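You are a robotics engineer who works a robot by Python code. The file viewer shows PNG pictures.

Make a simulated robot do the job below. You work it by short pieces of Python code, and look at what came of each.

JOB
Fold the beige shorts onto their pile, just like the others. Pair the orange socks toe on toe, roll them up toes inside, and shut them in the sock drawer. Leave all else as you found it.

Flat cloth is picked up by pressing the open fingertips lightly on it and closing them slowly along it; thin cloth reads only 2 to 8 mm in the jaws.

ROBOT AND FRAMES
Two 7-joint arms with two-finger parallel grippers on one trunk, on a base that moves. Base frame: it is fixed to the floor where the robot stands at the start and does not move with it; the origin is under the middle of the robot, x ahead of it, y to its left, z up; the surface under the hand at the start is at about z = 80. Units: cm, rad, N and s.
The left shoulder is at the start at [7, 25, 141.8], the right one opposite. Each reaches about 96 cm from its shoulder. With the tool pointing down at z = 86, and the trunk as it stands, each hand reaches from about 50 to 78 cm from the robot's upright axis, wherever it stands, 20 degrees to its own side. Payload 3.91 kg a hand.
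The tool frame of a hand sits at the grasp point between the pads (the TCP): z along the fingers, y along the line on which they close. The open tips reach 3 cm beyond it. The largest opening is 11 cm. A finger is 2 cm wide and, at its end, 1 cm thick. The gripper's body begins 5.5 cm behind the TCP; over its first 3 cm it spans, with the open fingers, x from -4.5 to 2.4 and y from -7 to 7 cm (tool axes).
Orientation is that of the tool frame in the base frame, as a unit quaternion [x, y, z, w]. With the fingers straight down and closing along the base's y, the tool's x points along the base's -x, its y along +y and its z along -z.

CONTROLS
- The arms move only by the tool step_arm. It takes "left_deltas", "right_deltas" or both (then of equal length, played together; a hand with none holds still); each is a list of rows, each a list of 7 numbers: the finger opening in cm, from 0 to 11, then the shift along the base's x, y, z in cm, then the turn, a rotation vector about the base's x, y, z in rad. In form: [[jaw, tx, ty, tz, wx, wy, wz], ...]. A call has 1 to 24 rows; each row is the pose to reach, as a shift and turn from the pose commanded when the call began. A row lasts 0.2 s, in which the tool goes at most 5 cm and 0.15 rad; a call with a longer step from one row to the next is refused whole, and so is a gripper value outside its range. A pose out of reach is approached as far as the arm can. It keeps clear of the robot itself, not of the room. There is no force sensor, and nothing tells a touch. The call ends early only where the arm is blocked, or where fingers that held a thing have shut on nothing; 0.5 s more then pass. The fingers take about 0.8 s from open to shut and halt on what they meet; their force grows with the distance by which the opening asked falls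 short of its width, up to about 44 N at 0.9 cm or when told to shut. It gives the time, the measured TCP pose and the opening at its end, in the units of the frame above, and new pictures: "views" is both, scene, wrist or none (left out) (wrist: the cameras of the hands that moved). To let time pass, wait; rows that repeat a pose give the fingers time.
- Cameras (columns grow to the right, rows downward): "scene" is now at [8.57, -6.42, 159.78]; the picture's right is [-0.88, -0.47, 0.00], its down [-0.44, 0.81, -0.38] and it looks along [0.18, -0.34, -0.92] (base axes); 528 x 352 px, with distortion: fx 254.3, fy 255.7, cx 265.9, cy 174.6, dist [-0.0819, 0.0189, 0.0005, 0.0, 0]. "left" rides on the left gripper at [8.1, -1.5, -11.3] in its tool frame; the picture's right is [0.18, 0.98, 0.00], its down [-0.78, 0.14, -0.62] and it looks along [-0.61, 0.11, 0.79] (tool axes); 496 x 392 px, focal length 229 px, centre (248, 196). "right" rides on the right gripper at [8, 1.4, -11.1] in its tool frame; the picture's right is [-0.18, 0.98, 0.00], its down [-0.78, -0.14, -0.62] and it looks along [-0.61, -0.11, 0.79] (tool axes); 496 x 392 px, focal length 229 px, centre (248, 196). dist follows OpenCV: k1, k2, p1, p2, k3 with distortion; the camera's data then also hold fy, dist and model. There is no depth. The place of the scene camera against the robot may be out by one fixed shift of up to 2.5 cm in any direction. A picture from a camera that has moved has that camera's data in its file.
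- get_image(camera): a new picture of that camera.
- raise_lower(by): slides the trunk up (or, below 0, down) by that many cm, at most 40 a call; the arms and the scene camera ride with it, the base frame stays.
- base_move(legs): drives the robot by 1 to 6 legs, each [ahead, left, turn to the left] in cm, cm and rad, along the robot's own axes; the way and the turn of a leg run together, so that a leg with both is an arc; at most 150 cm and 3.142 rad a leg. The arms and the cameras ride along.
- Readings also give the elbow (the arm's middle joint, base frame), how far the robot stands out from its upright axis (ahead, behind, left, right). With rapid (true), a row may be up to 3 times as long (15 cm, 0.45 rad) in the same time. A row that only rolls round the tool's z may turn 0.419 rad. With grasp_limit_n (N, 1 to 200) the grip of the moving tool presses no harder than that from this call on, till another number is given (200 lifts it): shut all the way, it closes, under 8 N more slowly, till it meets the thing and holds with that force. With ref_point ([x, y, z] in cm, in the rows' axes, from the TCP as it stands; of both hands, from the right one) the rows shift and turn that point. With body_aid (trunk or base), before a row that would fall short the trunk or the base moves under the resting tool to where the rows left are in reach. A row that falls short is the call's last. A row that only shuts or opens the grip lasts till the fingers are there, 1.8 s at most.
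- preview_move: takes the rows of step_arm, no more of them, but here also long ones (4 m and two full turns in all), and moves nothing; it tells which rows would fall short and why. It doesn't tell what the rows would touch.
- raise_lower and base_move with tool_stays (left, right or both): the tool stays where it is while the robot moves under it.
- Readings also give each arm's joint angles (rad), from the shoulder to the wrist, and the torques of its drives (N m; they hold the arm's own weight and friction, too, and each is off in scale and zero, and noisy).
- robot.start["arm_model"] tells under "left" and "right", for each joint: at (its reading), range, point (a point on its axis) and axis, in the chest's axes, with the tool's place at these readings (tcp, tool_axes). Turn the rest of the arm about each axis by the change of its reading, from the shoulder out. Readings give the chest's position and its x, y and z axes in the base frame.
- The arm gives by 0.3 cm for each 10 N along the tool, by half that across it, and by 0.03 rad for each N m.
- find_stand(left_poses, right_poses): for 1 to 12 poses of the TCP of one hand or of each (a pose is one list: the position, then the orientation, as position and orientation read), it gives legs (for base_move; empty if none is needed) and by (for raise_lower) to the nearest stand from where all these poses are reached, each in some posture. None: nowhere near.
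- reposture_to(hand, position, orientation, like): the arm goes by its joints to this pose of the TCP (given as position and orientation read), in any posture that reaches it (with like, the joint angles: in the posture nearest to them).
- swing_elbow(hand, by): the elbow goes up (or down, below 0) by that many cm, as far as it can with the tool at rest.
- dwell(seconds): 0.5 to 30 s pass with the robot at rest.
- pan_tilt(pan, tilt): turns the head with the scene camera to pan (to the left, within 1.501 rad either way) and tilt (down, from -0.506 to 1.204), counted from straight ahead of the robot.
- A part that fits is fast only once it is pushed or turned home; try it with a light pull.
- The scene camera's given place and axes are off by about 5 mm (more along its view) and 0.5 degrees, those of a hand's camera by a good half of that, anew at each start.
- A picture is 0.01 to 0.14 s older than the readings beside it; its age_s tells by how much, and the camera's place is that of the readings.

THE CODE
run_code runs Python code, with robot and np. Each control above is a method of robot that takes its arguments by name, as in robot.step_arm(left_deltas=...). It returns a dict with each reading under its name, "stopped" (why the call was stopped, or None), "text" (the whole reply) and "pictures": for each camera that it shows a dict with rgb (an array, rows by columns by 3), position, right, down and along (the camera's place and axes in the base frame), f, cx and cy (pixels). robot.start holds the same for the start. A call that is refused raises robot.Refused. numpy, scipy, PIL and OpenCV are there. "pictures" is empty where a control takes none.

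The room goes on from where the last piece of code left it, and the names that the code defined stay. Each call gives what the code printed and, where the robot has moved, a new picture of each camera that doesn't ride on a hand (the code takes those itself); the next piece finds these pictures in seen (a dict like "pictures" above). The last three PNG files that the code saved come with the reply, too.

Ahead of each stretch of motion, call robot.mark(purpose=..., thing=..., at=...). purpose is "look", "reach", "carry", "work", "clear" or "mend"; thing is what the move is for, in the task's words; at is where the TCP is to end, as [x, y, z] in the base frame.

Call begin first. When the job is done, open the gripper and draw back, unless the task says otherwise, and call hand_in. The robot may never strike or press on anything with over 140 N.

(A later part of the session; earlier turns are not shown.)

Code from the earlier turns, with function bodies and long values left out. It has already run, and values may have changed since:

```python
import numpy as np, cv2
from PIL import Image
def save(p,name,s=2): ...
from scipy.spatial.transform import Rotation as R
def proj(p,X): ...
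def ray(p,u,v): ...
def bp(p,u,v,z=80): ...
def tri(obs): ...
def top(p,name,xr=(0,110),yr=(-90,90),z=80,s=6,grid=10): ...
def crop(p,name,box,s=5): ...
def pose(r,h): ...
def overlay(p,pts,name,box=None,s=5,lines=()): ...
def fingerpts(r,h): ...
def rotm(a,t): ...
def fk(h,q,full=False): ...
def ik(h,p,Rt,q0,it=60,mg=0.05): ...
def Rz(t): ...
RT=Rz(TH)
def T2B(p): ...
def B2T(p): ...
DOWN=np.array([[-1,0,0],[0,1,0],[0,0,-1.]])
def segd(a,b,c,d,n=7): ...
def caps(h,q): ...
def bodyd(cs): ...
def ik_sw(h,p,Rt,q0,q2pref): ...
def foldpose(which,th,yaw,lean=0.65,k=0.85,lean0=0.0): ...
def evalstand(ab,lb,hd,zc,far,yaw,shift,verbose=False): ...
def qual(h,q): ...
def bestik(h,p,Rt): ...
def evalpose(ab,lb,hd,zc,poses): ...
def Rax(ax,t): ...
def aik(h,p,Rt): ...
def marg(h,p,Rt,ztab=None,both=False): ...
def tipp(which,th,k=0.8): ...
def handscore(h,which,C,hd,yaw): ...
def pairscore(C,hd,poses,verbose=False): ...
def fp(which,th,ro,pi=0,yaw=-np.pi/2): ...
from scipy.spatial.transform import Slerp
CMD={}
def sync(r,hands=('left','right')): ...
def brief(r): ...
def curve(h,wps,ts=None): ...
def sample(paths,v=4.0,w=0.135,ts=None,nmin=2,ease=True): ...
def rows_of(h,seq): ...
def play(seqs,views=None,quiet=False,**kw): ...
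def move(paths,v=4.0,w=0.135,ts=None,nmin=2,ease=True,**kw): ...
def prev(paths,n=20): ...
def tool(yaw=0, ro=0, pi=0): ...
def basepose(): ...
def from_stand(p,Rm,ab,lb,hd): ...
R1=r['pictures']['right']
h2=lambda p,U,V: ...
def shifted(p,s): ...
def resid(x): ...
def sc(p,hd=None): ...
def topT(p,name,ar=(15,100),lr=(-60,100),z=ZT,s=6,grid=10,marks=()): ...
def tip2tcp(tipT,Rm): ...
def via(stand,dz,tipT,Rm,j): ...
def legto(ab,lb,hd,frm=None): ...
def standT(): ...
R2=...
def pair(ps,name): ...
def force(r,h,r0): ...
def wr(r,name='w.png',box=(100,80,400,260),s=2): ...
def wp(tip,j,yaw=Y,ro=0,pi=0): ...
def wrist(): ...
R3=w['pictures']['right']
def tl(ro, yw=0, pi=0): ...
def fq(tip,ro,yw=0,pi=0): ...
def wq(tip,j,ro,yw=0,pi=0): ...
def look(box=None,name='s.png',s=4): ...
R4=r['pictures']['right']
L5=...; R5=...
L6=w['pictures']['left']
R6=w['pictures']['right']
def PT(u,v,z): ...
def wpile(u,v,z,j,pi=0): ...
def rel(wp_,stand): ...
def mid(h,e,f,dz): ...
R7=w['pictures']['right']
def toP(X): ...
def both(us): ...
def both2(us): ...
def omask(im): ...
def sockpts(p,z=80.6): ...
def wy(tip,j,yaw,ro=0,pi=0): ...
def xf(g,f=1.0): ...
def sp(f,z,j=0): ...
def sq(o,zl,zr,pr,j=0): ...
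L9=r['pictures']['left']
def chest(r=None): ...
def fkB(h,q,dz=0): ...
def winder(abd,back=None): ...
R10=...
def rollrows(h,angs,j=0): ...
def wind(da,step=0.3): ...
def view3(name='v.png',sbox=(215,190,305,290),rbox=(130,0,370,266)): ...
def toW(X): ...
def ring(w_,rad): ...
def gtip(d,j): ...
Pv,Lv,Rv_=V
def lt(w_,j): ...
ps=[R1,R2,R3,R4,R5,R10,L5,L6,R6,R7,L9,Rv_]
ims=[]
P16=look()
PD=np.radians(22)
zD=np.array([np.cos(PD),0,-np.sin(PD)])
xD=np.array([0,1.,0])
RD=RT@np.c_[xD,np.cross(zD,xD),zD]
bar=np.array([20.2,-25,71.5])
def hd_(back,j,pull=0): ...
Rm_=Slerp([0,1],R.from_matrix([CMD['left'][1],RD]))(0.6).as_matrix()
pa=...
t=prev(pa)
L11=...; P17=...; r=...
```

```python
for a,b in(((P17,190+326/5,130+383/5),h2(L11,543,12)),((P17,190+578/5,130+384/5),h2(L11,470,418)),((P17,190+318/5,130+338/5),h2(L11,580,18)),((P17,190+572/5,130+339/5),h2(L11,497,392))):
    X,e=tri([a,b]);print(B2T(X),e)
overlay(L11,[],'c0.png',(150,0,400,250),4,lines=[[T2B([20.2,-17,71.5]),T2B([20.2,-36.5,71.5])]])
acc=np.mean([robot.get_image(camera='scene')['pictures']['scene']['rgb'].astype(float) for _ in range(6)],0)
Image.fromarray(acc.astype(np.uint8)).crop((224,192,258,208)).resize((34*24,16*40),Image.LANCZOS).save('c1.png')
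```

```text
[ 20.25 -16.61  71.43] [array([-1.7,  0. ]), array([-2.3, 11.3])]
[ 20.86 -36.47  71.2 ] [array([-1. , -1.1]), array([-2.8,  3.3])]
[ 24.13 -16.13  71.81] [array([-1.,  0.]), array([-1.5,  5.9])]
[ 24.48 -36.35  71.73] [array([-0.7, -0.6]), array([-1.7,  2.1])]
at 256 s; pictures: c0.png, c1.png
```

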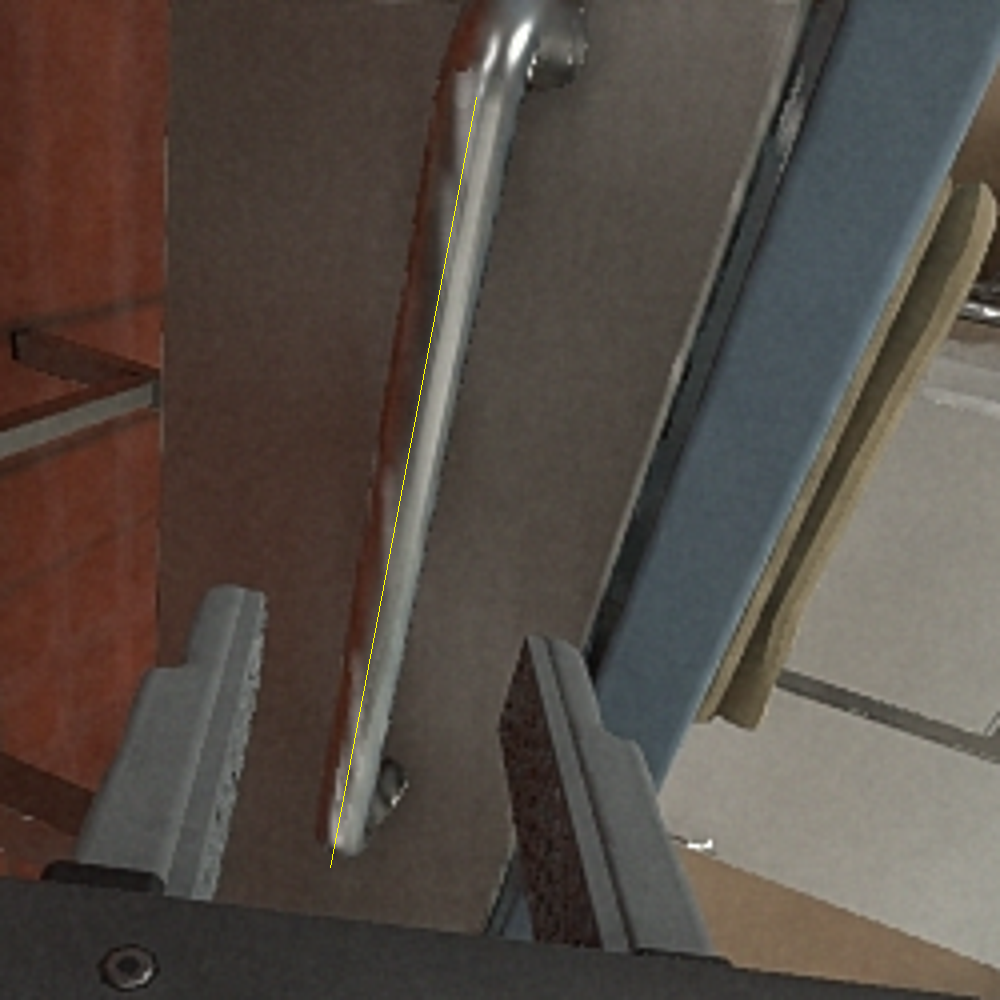

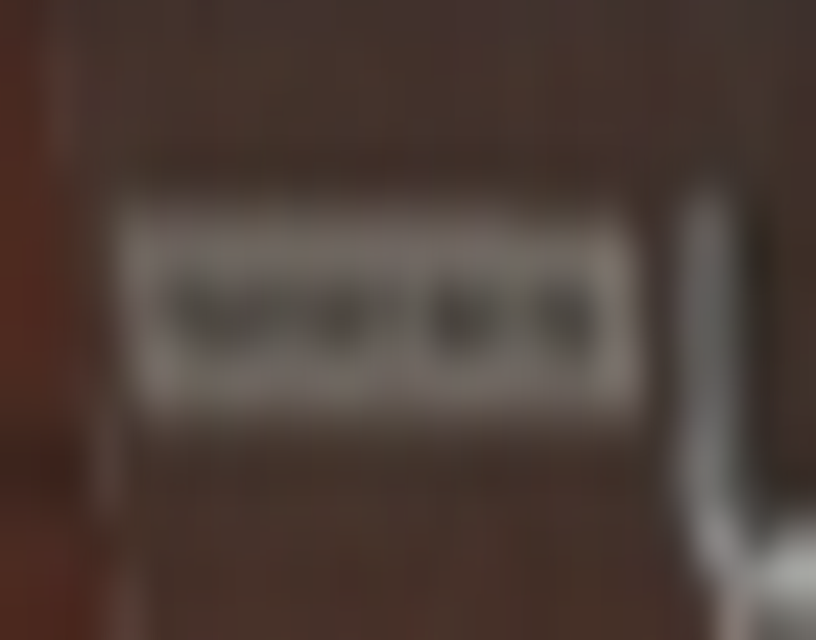

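```python
bar=np.array([20.3,-25,71.55])
robot.mark(purpose="reach",thing="sock drawer",at=list(hd_(0,0)[0]))
r=move({'left':[hd_(0,4.0)]},v=2,quiet=True)
r=play({'left':[hd_(0,0)]});r0=r
if 0.8<r['left_finger_gap']<2:
    robot.mark(purpose="work",thing="sock drawer",at=list(hd_(0,0,20)[0]))
    r=move({'left':[hd_(0,0,20)]},v=1.8,views='wrist');print(force(r,'left',r0)[0]);save(r['pictures']['left'],'l.png');P18=look((190,150,400,320),s=5)
```

```text
stopped: None t 258.5 base [-50.27, -2.2, -0.376] chest z 134.75
  left T [ 19.67 -24.95  71.89] cmd-err [0.12 0.01 0.04] 0.002 gap 1.56 q [ 0.64 -0.12 -1.59  0.58  2.39  0.87 -2.57] elb [-15.51   3.41 103.11]
  right T [  3.   -45.14  99.91] cmd-err [-0.05 -0.13 -0.09] 0.003 gap 1.17 q [ 1.33  1.19 -1.87  2.12  1.15 -0.58 -1.49] elb [-51.4 -68.  130.3]
stopped: None t 261.5 base [-50.27, -2.2, -0.376] chest z 134.77
  left T [ -0.27 -25.14  71.87] cmd-err [ 0.1  -0.2   0.02] 0.004 gap 1.56 q [ 0.42  0.1  -1.67  1.18  2.32  1.28 -2.71] elb [-19.1   14.48  98.19]
  right T [  3.01 -45.17  99.91] cmd-err [-0.05 -0.16 -0.09] 0.003 gap 1.17 q [ 1.33  1.19 -1.87  2.12  1.15 -0.57 -1.49] elb [-51.4 -68.  130.3]
[ 18.36 -15.82 -15.28]
at 262 s; pictures: scene, l.png, s.png
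```

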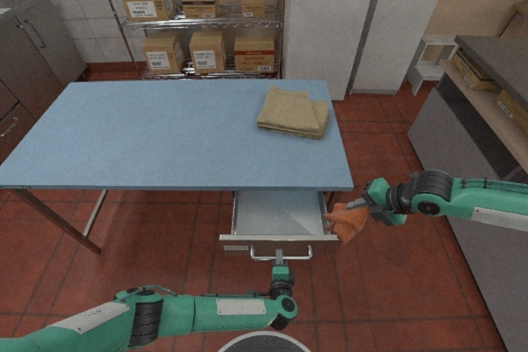

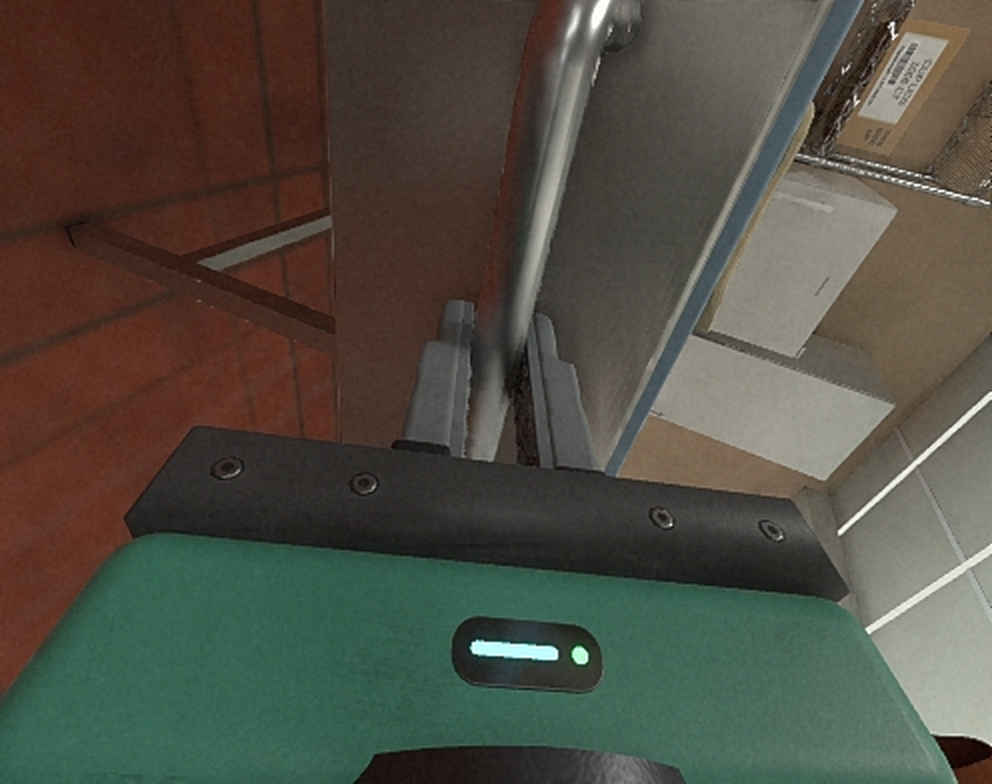

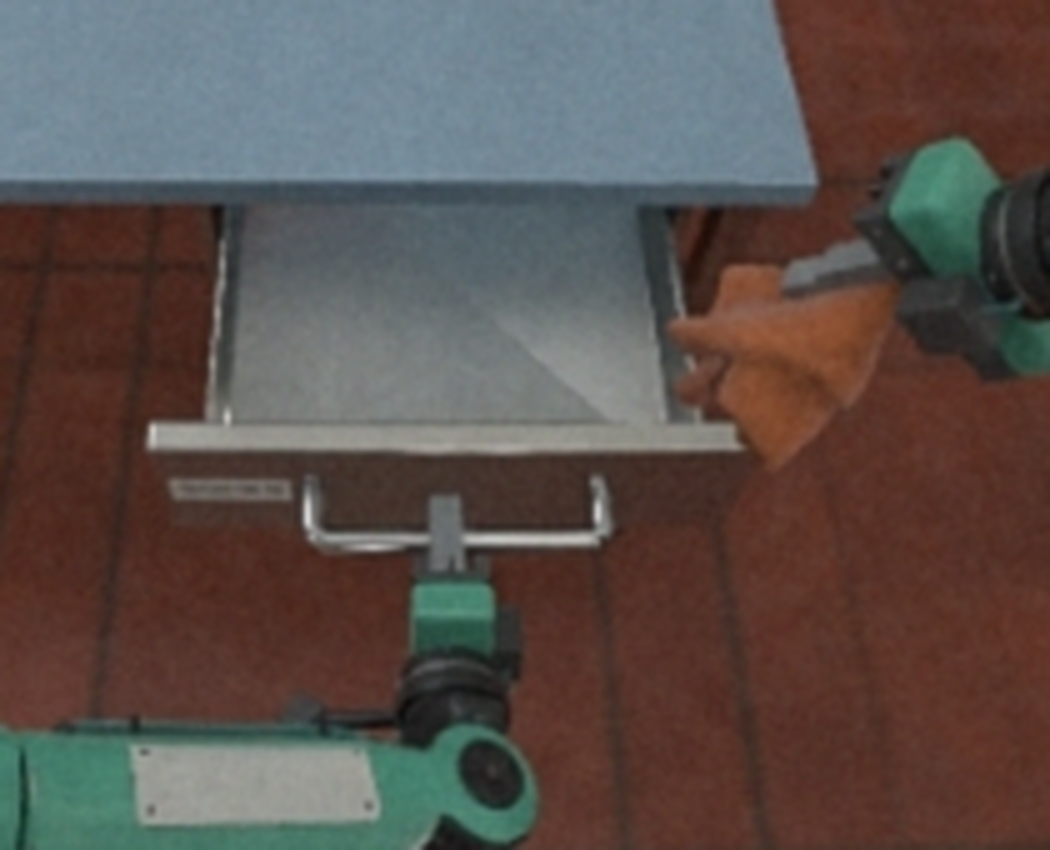

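```python
robot.mark(purpose="work",thing="sock drawer",at=list(hd_(0,0,27)[0]))
r=move({'left':[hd_(0,0,27)]},v=1.0)
P18=look((190,150,400,320),s=5)
e=pose(r,'left')[0]-CMD['left'][0];print(B2T(e))
def rr(tip,j,tilt=0):   # tilt>0: fingers point to the toe side (right), body leans left
    Rm=RT@rotm([1,0,0],-tilt)@Rz(np.pi)@DOWN;return (tip2tcp(tip,Rm),Rm,j)
pa={'right':[rr([10,-24,85],0,0.1)]}
t=prev(pa);t2=prev({'right':pa['right']+[rr([10,-22,74],0,0.35),rr([10,-16,69],0,0.15)]})
```

```text
stopped: None t 263.6 base [-50.28, -2.2, -0.376] chest z 134.75
  left T [ -7.32 -25.19  71.81] cmd-err [ 0.04 -0.22 -0.04] 0.004 gap 1.56 q [ 0.34  0.13 -1.72  1.27  2.26  1.4  -2.71] elb [-21.71  16.59  97.01]
  right T [  3.01 -45.17  99.91] cmd-err [-0.05 -0.16 -0.09] 0.004 gap 1.17 q [ 1.34  1.19 -1.87  2.12  1.16 -0.58 -1.49] elb [-51.29 -67.98 130.3 ]
[ 0.12 -0.19 -0.04]
every row is in reach
every row is in reach
at 264 s; pictures: scene, s.png
```

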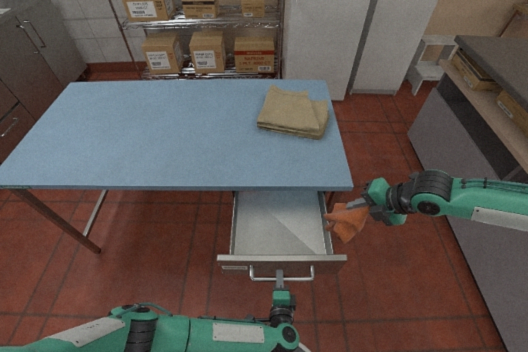

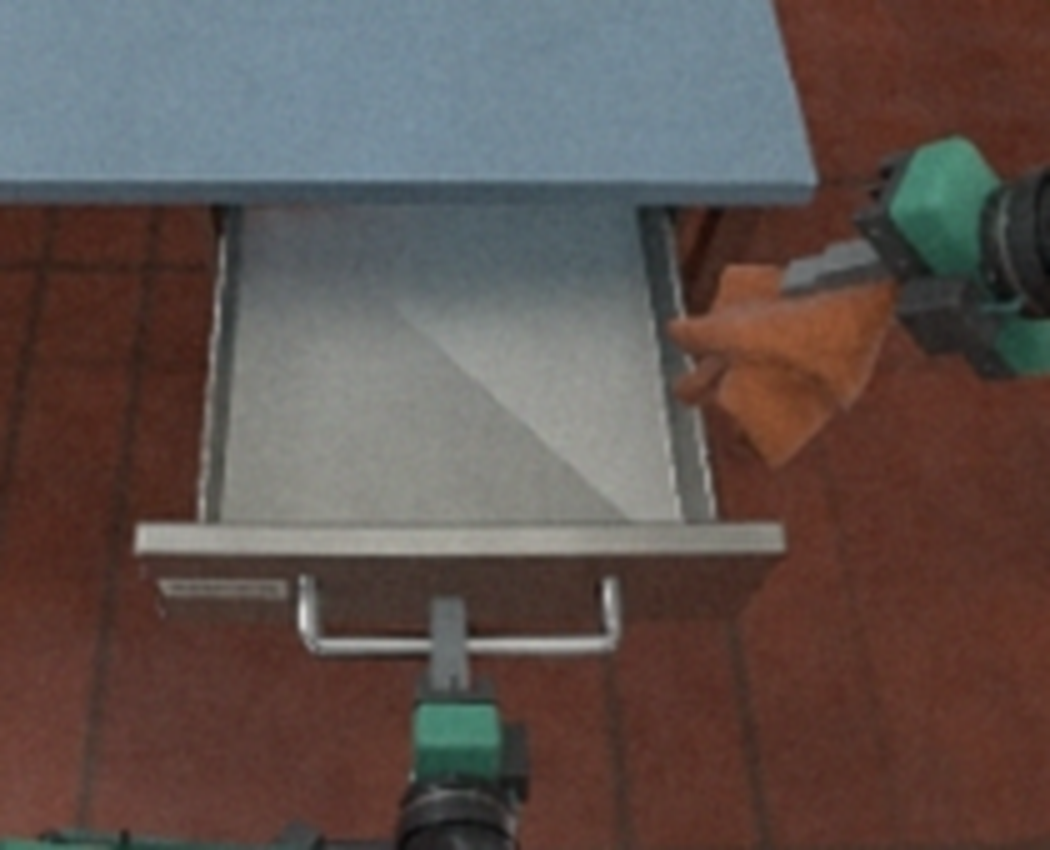

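```python
robot.mark(purpose="carry",thing="orange socks",at=list(rr([10,-16,69],0,0.15)[0]))
r=move({'right':[rr([9.5,-23,84.5],0,0.15)]},v=2,w=0.09,views='wrist');R12=r['pictures']['right'];save(R12,'r.png');P19=look((190,150,400,320),s=5)
```

```text
stopped: None t 267.0 base [-50.27, -2.2, -0.376] chest z 134.69
  left T [ -7.36 -25.2   71.8 ] cmd-err [ 0.01 -0.21 -0.05] 0.004 gap 1.56 q [ 0.34  0.13 -1.72  1.27  2.26  1.4  -2.72] elb [-21.8   16.5   96.89]
  right T [  9.44 -22.62  87.37] cmd-err [-0.08 -0.04 -0.1 ] 0.009 gap 1.09 q [ 1.33  0.17 -2.01  1.41  1.35 -1.21 -1.78] elb [-19.2  -46.99 124.5 ]
at 268 s; pictures: scene, r.png, s.png
```

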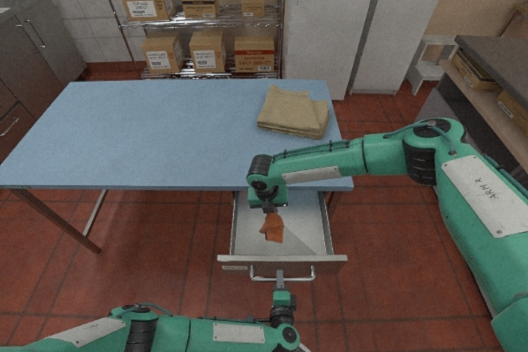

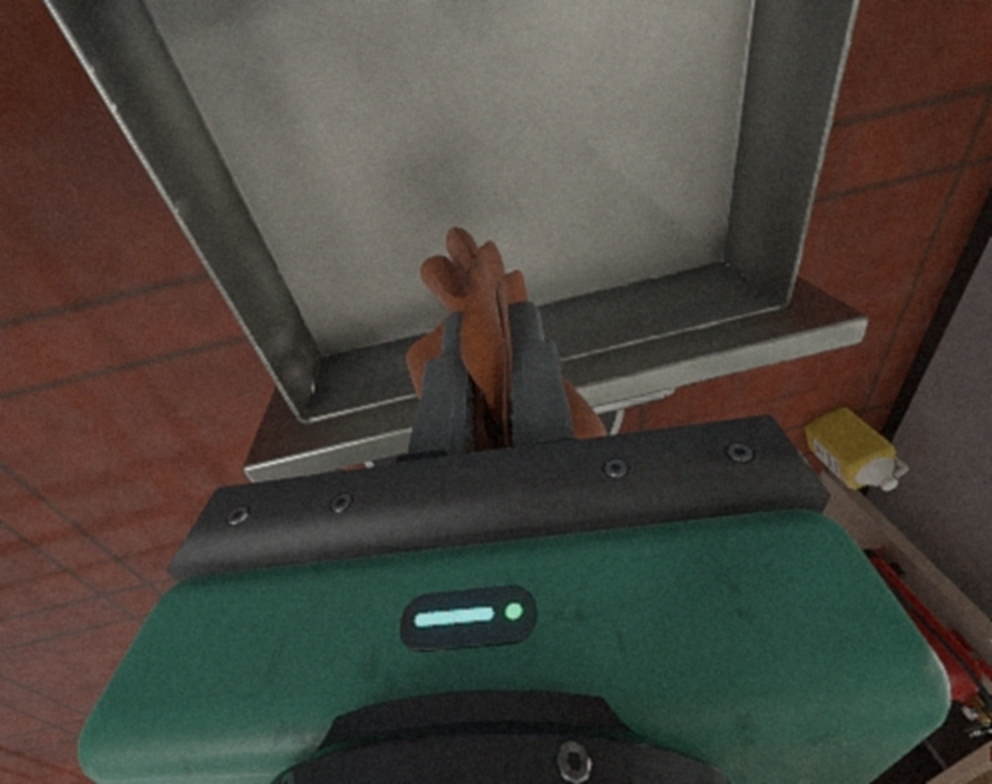

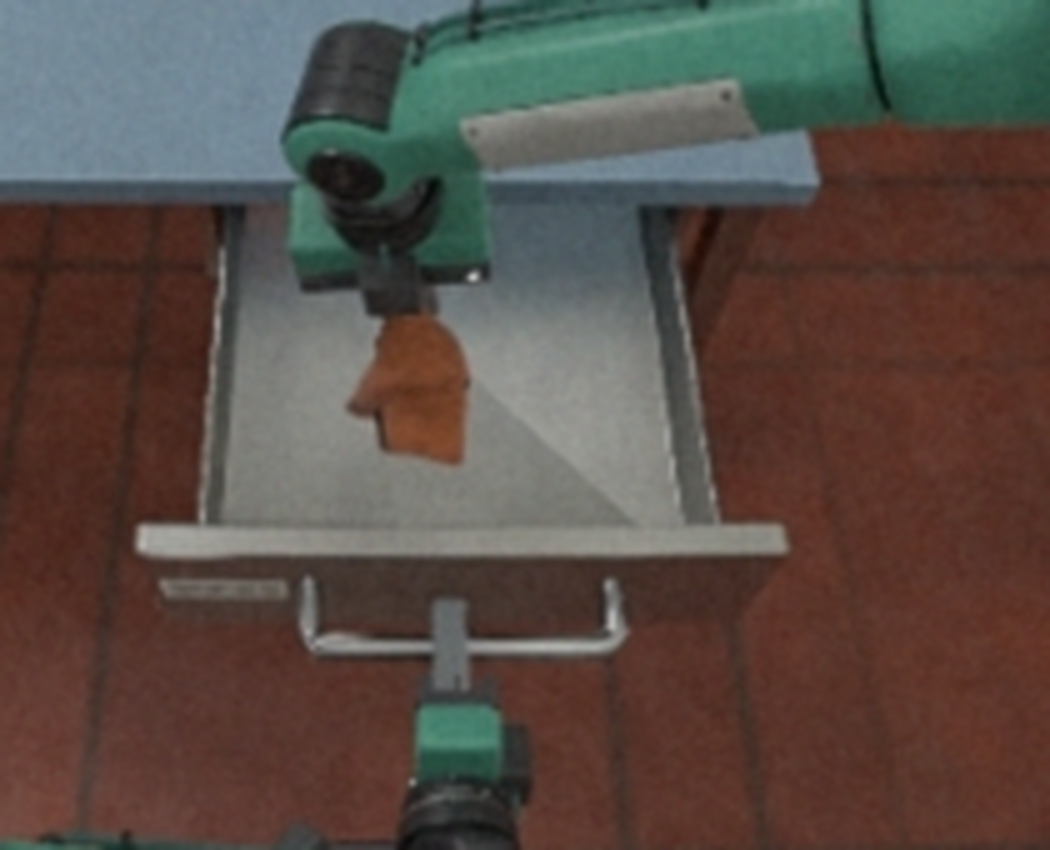

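```python
def hitA(p,u,v,a):
    d=B2T(ray(p,u,v));c=B2T(p['position']);return c+d*(a-c[0])/d[0]
s5=lambda U,V:(P19,190+U/5,150+V/5)
print('front top inner L',B2T(tri([s5(139,525),h2(R12,246,466)])[0]),'R',B2T(tri([s5(785,523),h2(R12,866,318)])[0]))
for a in(-0.5,0.0):
    print(a,'floor corners',hitA(*h2(R12,320,358),a),hitA(*h2(R12,725,263),a),'wall tops',hitA(*h2(R12,303,419),a),hitA(*h2(R12,789,304),a))
def lineinter(p1,uv1,p2,uv2):
    out=[]
    c1=B2T(p1['position'])[1:];d1=B2T(ray(p1,*uv1))[1:];c2=B2T(p2['position'])[1:];d2=B2T(ray(p2,*uv2))[1:]
    t=np.linalg.solve(np.c_[d1,-d2],c2-c1);return c1+t[0]*d1
print('left floor',lineinter(P19,s5(228,420)[1:],R12,(115,90)),'right floor',lineinter(P19,s5(667,420)[1:],R12,(370,65)))
print('left top',lineinter(P19,s5(209,420)[1:],R12,(90,105)),'right top',lineinter(P19,s5(703,420)[1:],R12,(411,80)))
print('core end',B2T(bp(*s5(460,462),83)),B2T(bp(*s5(385,452),83)))
```

```text
front top inner L [-0.82 -5.95 76.04] R [ -0.85 -47.41  75.68]
-0.5 floor corners [-0.5  -9.04 64.88] [ -0.5  -43.3   64.86] wall tops [-0.5  -9.23 72.89] [ -0.5  -43.42  72.78]
0.0 floor corners [ 0.   -9.41 65.83] [  0.   -42.71  65.81] wall tops [ 0.   -9.6  73.61] [  0.   -42.83  73.51]
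left floor [-9.99 67.4 ] right floor [-44.09  63.37]
left top [-9.44 73.38] right top [-44.86  71.04]
core end [  0.68 -26.36  83.  ] [  1.31 -21.8   83.  ]
at 268 s; pictures: none, as the robot has not moved
```

```python
pa={'right':[rr([9.7,-22.5,75],0,0.35),rr([9.7,-21.5,71],0,0.35),rr([9.7,-17.5,68.9],0,0.28),rr([9.7,-14.6,67.8],0,0.15)]}
t=prev(pa)
if 'every row is in reach' in t:
    robot.mark(purpose="carry",thing="orange socks",at=list(pa['right'][-1][0]))
    r=move(pa,v=1.3,w=0.08,views='wrist');save(r['pictures']['right'],'r.png');P19=look((200,190,320,290),s=8)
```

```text
every row is in reach
stopped: None t 272.9 base [-50.27, -2.2, -0.376] chest z 134.76
  left T [ -7.4  -25.18  71.82] cmd-err [-0.03 -0.18 -0.03] 0.004 gap 1.56 q [ 0.34  0.13 -1.72  1.26  2.26  1.4  -2.72] elb [-21.79  16.49  97.01]
  right T [  9.7  -14.18  70.72] cmd-err [-0.01 -0.02 -0.05] 0.005 gap 1.09 q [ 0.98 -0.22 -2.05  0.62  1.36 -1.05 -2.06] elb [-20.01 -30.1  112.3 ]
at 274 s; pictures: scene, r.png, s.png
```

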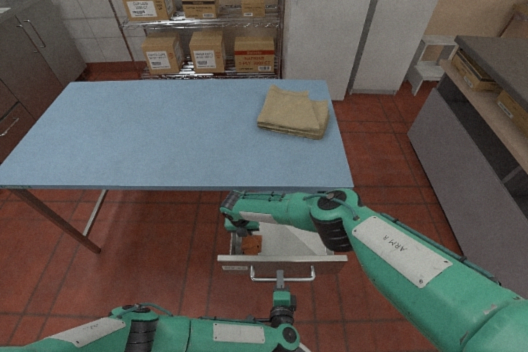

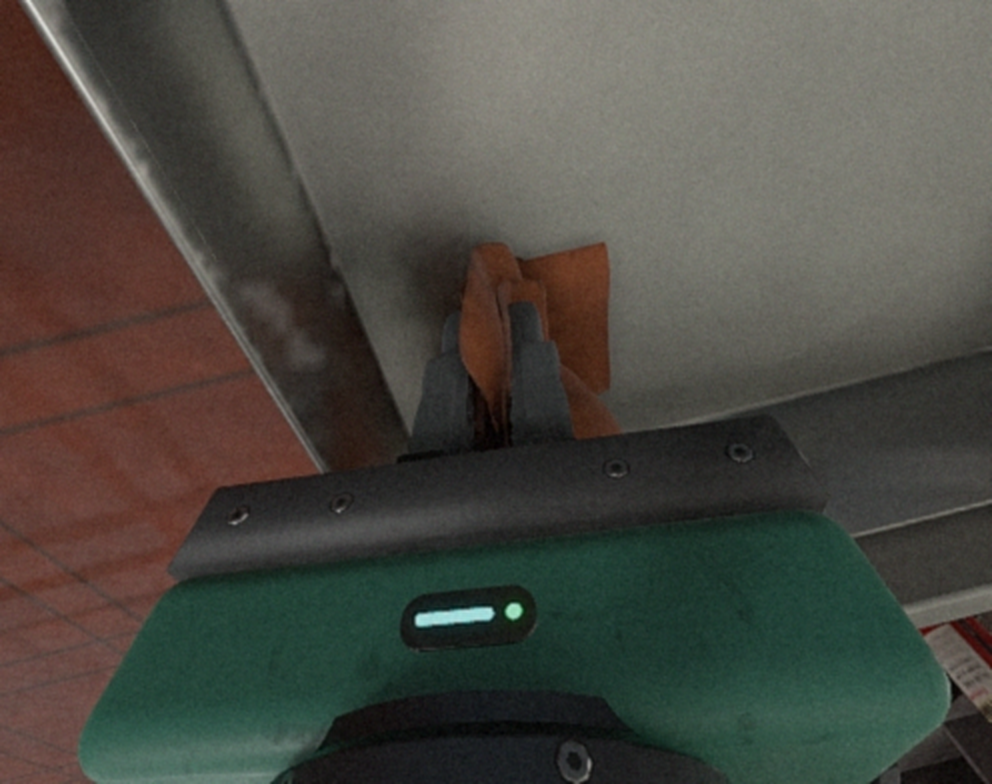

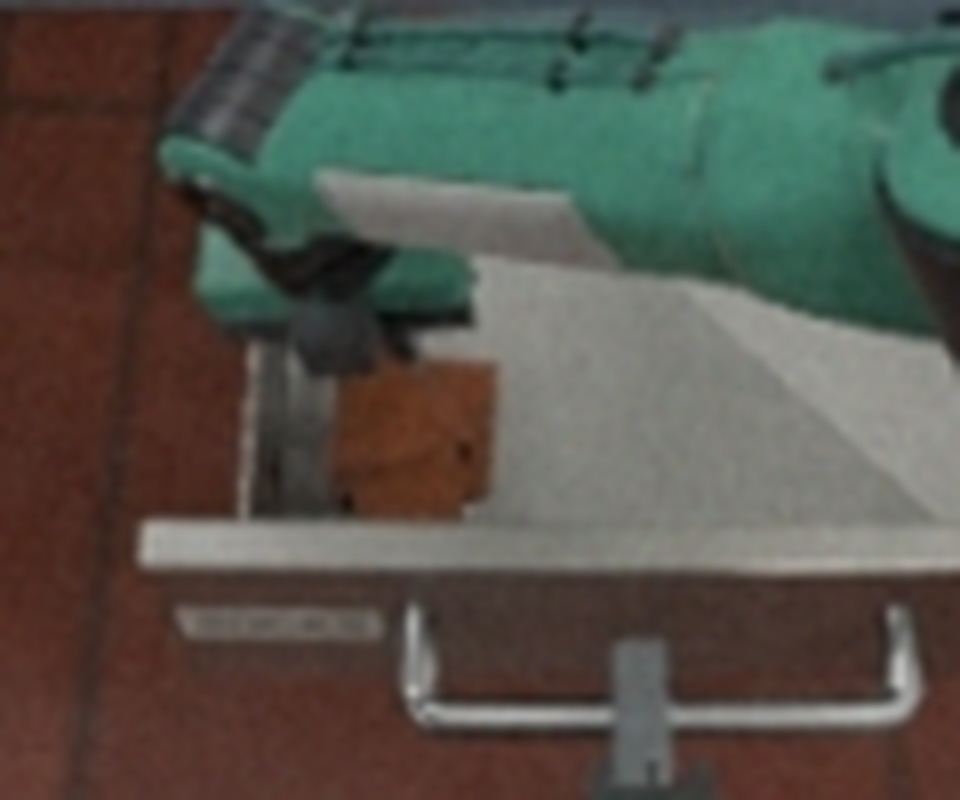

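```python
robot.mark(purpose="clear",thing="orange socks",at=list(rr([12,-17,84],6,0)[0]))
seq=[rr([9.7,-14.6-0.1*i,67.6],j,0.15-0.02*i) for i,j in enumerate([1.8,2.6,3.4,4.2,5.0,5.8,6.2])]
r=play({'right':seq},quiet=True)
if r['stopped']:
    r=play({'right':[seq[-1]]},quiet=True)
pa={'right':[rr([11.5,-15.2,71],6.2,0.02),rr([12,-16,77],6.2,0),rr([11.5,-19,85],6.2,0)]}
r=move(pa,v=1.6,views='wrist');R13=r['pictures']['right'];save(R13,'r.png');P19=look((200,190,320,290),s=8)
```

```text
stopped: None t 279.1 base [-50.27, -2.2, -0.376] chest z 134.71
  left T [ -7.43 -25.18  71.82] cmd-err [-0.05 -0.17 -0.03] 0.006 gap 1.56 q [ 0.34  0.13 -1.72  1.27  2.26  1.4  -2.72] elb [-21.79  16.61  96.9 ]
  right T [ 11.45 -19.11  87.91] cmd-err [-0.09 -0.08 -0.09] 0.009 gap 6.2 q [ 1.31  0.16 -1.94  1.33  1.39 -1.11 -1.87] elb [-19.19 -46.41 123.59]
at 279 s; pictures: scene, r.png, s.png
```

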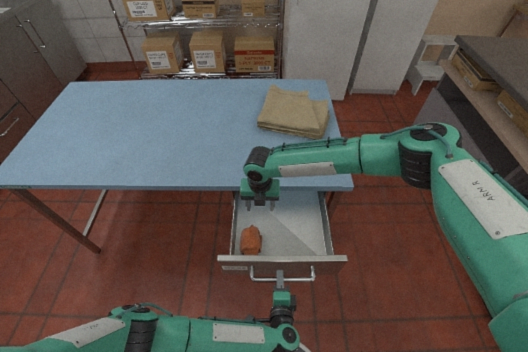

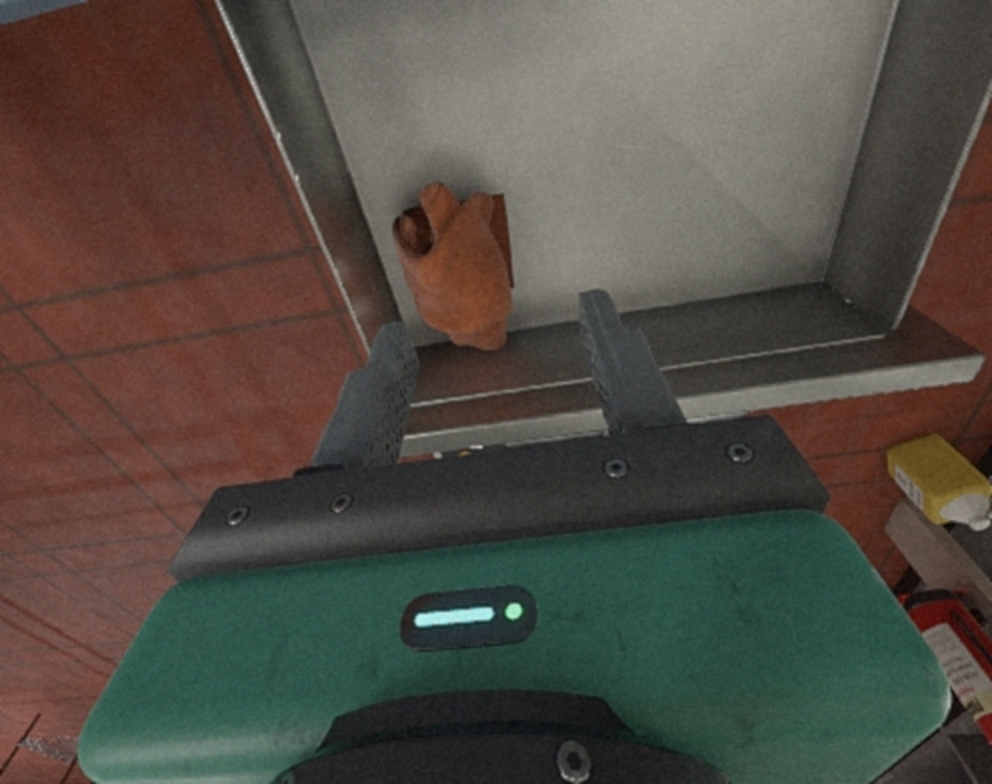

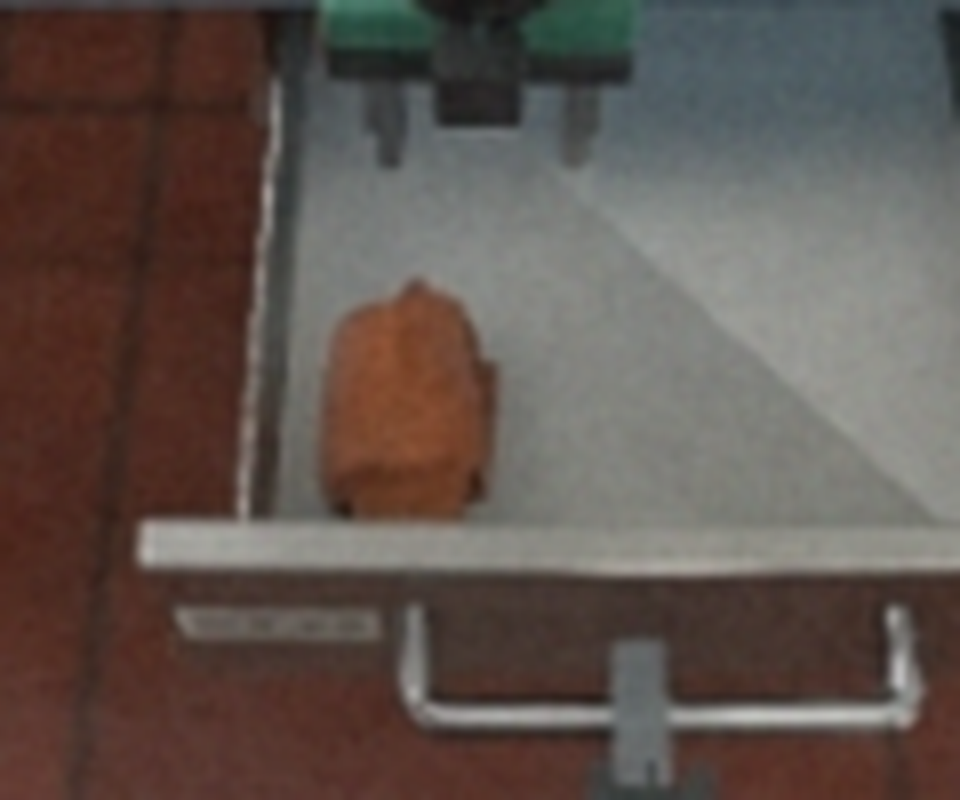

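```python
s8=lambda p,U,V:(p,200+U/8,190+V/8)
for a,b in((s8(P19,418,282),h2(R13,435,184)),(s8(P19,400,300),h2(R13,447,235)),(s8(P19,497,364),h2(R13,503,194)),(s8(P19,400,465),h2(R13,455,335))):
    X,e=tri([a,b]);print(B2T(X),e)
crop(R13,'c0.png',(180,80,280,190),9)
robot.mark(purpose="clear",thing="orange socks",at=list(T2B([-5,-52,98])))
Rm=RT@Rz(np.radians(140))@DOWN
r=move({'right':[(T2B([8,-28,94]),RT@Rz(np.radians(168))@DOWN,8),(T2B([-3,-52,98]),Rm,9)]},v=3.5)
P20=look((200,190,320,290),s=8)
```

```text
[ 13.11 -15.91  69.98] [array([-1. , -0.2]), array([ 3.1, -0.2])]
[ 10.87 -15.79  72.4 ] [array([0.3, 0.1]), array([-1.1,  0.1])]
[ 10.82 -19.6   65.93] [array([-0.9, -0. ]), array([ 2.5, -0.4])]
[  3.64 -15.26  71.47] [array([-1.9, -0.4]), array([ 4.8, -0.4])]
stopped: None t 282.2 base [-50.27, -2.2, -0.376] chest z 134.77
  left T [ -7.43 -25.17  71.83] cmd-err [-0.05 -0.16 -0.02] 0.005 gap 1.56 q [ 0.34  0.13 -1.72  1.27  2.26  1.39 -2.71] elb [-21.71  16.59  96.99]
  right T [ -3.03 -52.18  97.87] cmd-err [-0.1  -0.15 -0.13] 0.002 gap 8.89 q [ 1.51  1.13 -2.04  2.15  1.23 -1.15 -1.33] elb [-48.59 -67.9  132.69]
at 282 s; pictures: scene, c0.png, s.png
```

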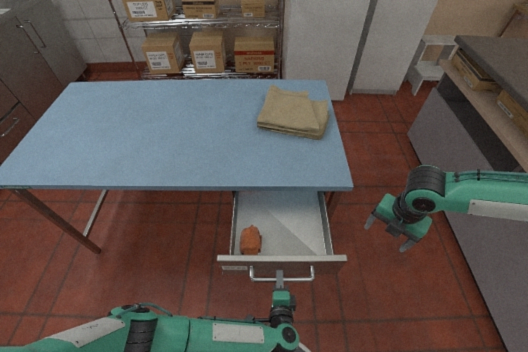

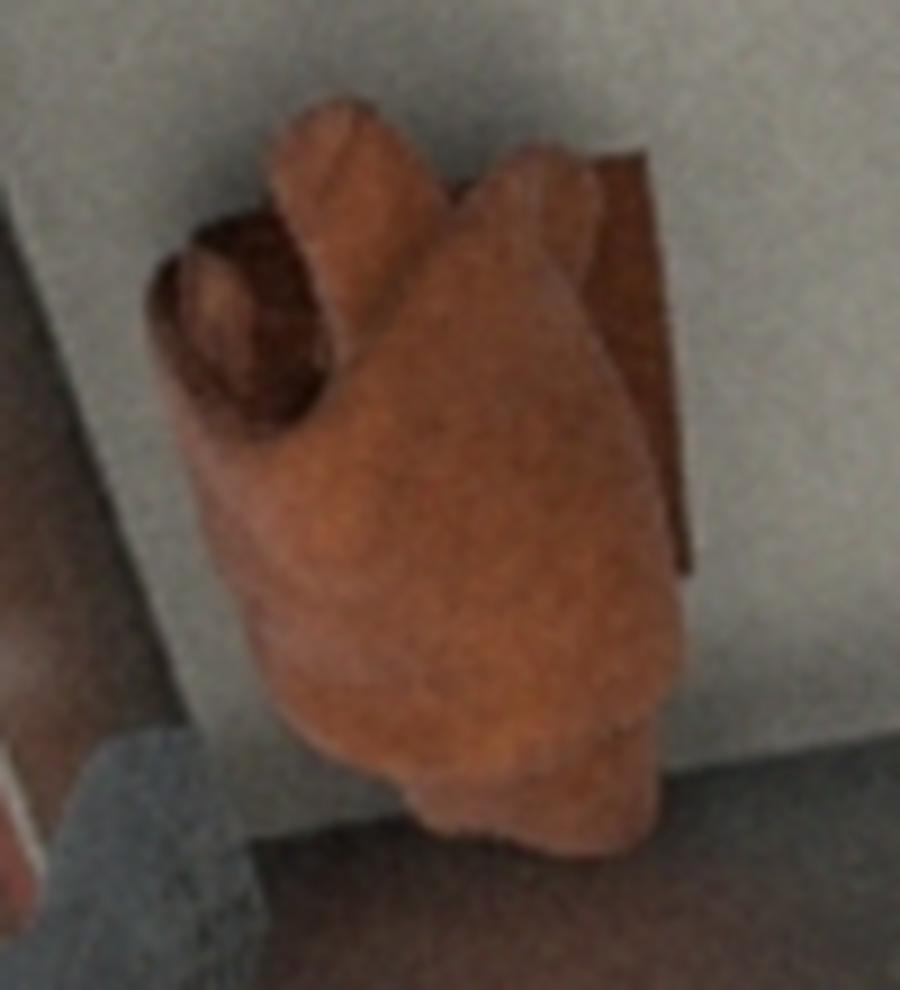

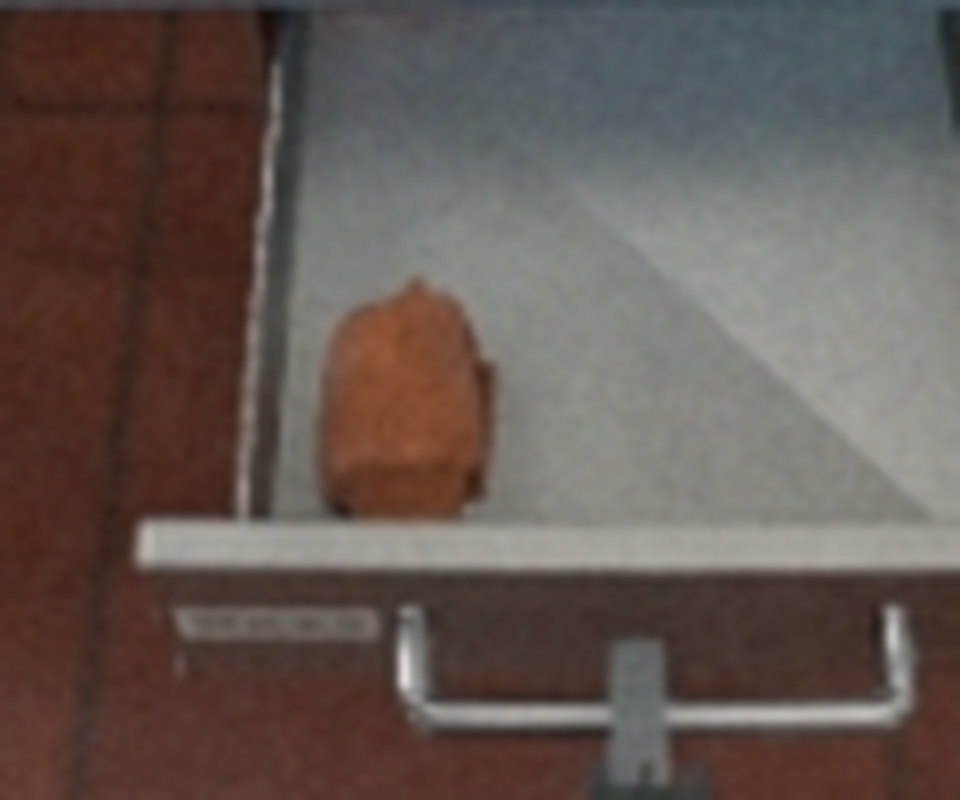

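```python
robot.mark(purpose="work",thing="sock drawer",at=list(hd_(0,0,-0.5)[0]))
pulls=[26.4,25.2,23.6,21.8,20,18.2,16.4,14.6,12.8,11,9.2,7.5,6,4.6,3.4,2.4,1.5,0.8,0.2,-0.2,-0.55]
r=play({'left':[hd_(0,0,x) for x in pulls]},views='wrist');print(B2T(pose(r,'left')[0]-CMD['left'][0]),force(r,'left',r0)[0])
save(r['pictures']['left'],'l.png');P21=look((190,130,400,280),s=5)
```

```text
stopped: None t 286.7 base [-50.29, -2.18, -0.376] chest z 134.76
  left T [ 19.66 -24.93  71.9 ] cmd-err [-0.39  0.23  0.05] 0.007 gap 1.56 q [ 0.64 -0.13 -1.58  0.56  2.37  0.85 -2.56] elb [-15.8    3.08 103.07]
  right T [ -3.17 -52.1   98.  ] cmd-err [-0.2  -0.03 -0.  ] 0.005 gap 8.89 q [ 1.51  1.13 -2.04  2.15  1.23 -1.15 -1.33] elb [-48.71 -67.92 132.7 ]
[-0.45  0.07  0.05] [-18.44   6.39   8.34]
at 287 s; pictures: scene, l.png, s.png
```

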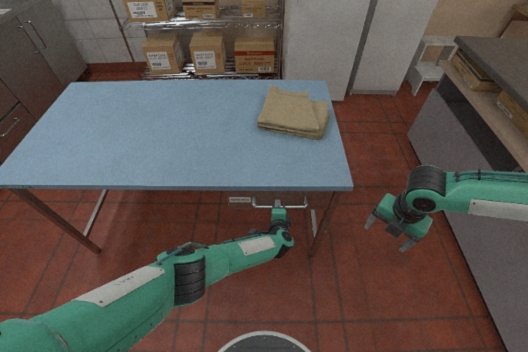

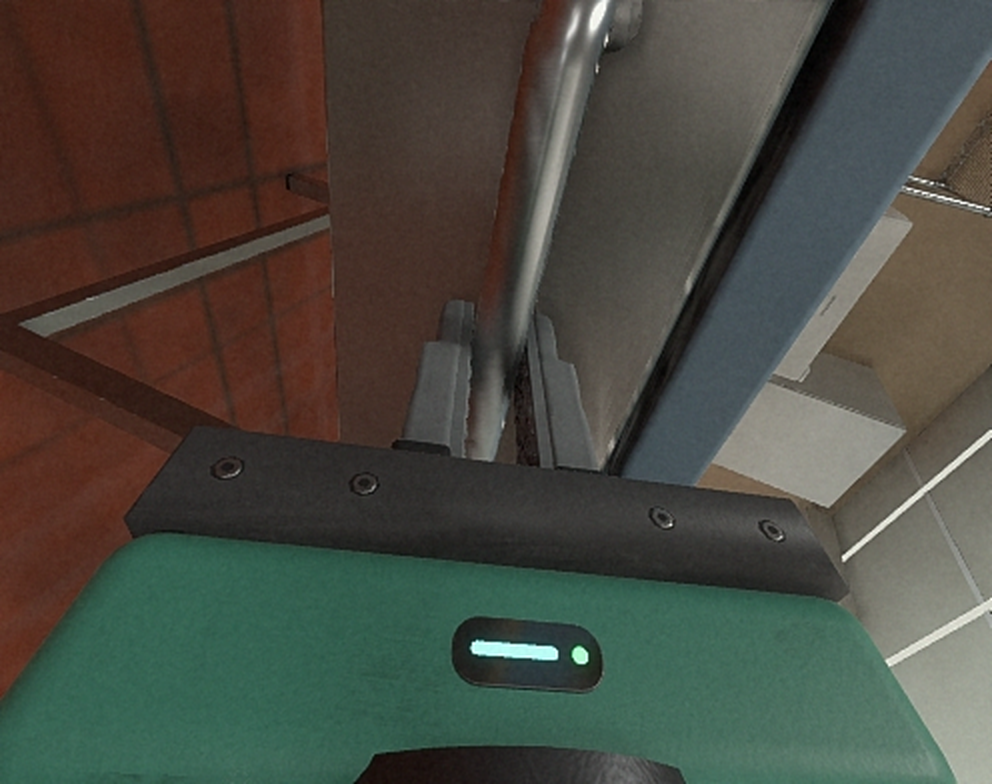

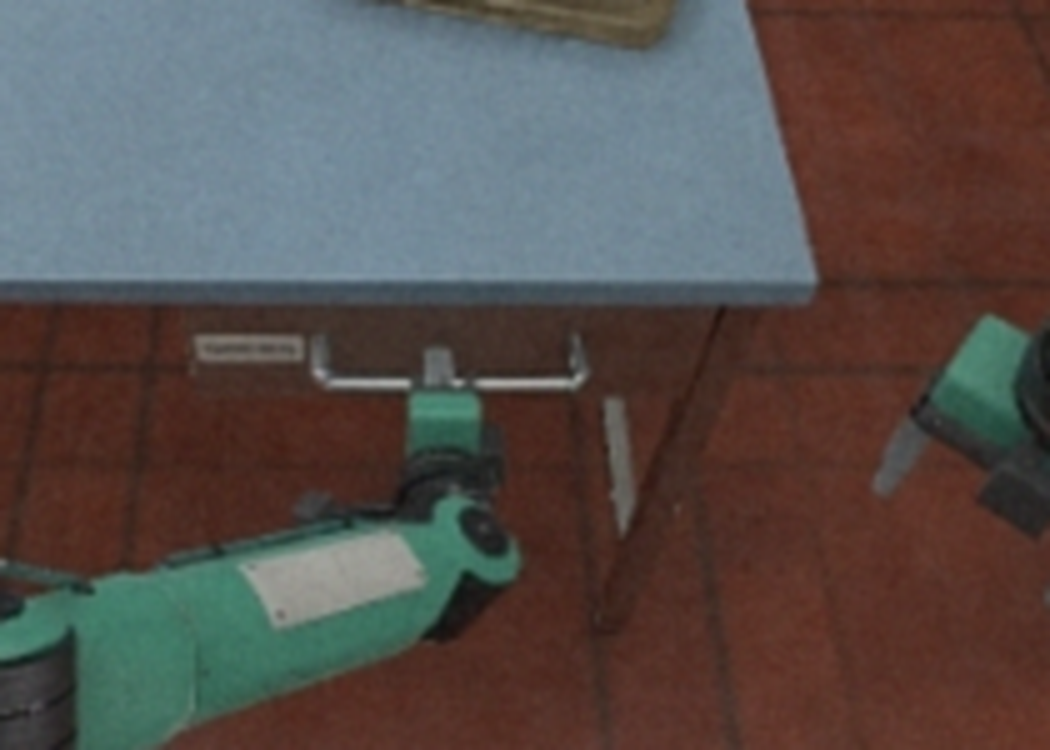

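```python
robot.mark(purpose="clear",thing="sock drawer",at=list(T2B([-2,-18,82])))
r=play({'left':[hd_(0,4.0,-0.1)]},quiet=True)
r=move({'left':[hd_(7,5),(T2B([-2,-18,82]),RD,9)]},v=3,views='wrist');save(r['pictures']['left'],'l.png')
P22=look();crop(P22,'c0.png',(215,70,365,220),6)
print(np.abs(P22['rgb'][194:212,226:310].astype(float)-P17['rgb'][194:212,226:310]).mean())
```

```text
stopped: None t 291.8 base [-50.27, -2.19, -0.376] chest z 134.75
  left T [ -1.96 -17.98  81.99] cmd-err [ 0.04  0.   -0.01] 0.005 gap 9.05 q [ 0.47  0.38 -1.66  1.69  2.38  1.43 -2.91] elb [-14.39  24.3  100.9 ]
  right T [ -3.01 -52.15  97.91] cmd-err [-0.07 -0.13 -0.09] 0.005 gap 8.89 q [ 1.51  1.13 -2.04  2.15  1.23 -1.15 -1.34] elb [-48.71 -68.01 132.7 ]
5.774911816578483
at 292 s; pictures: scene, l.png, s.png, c0.png
```

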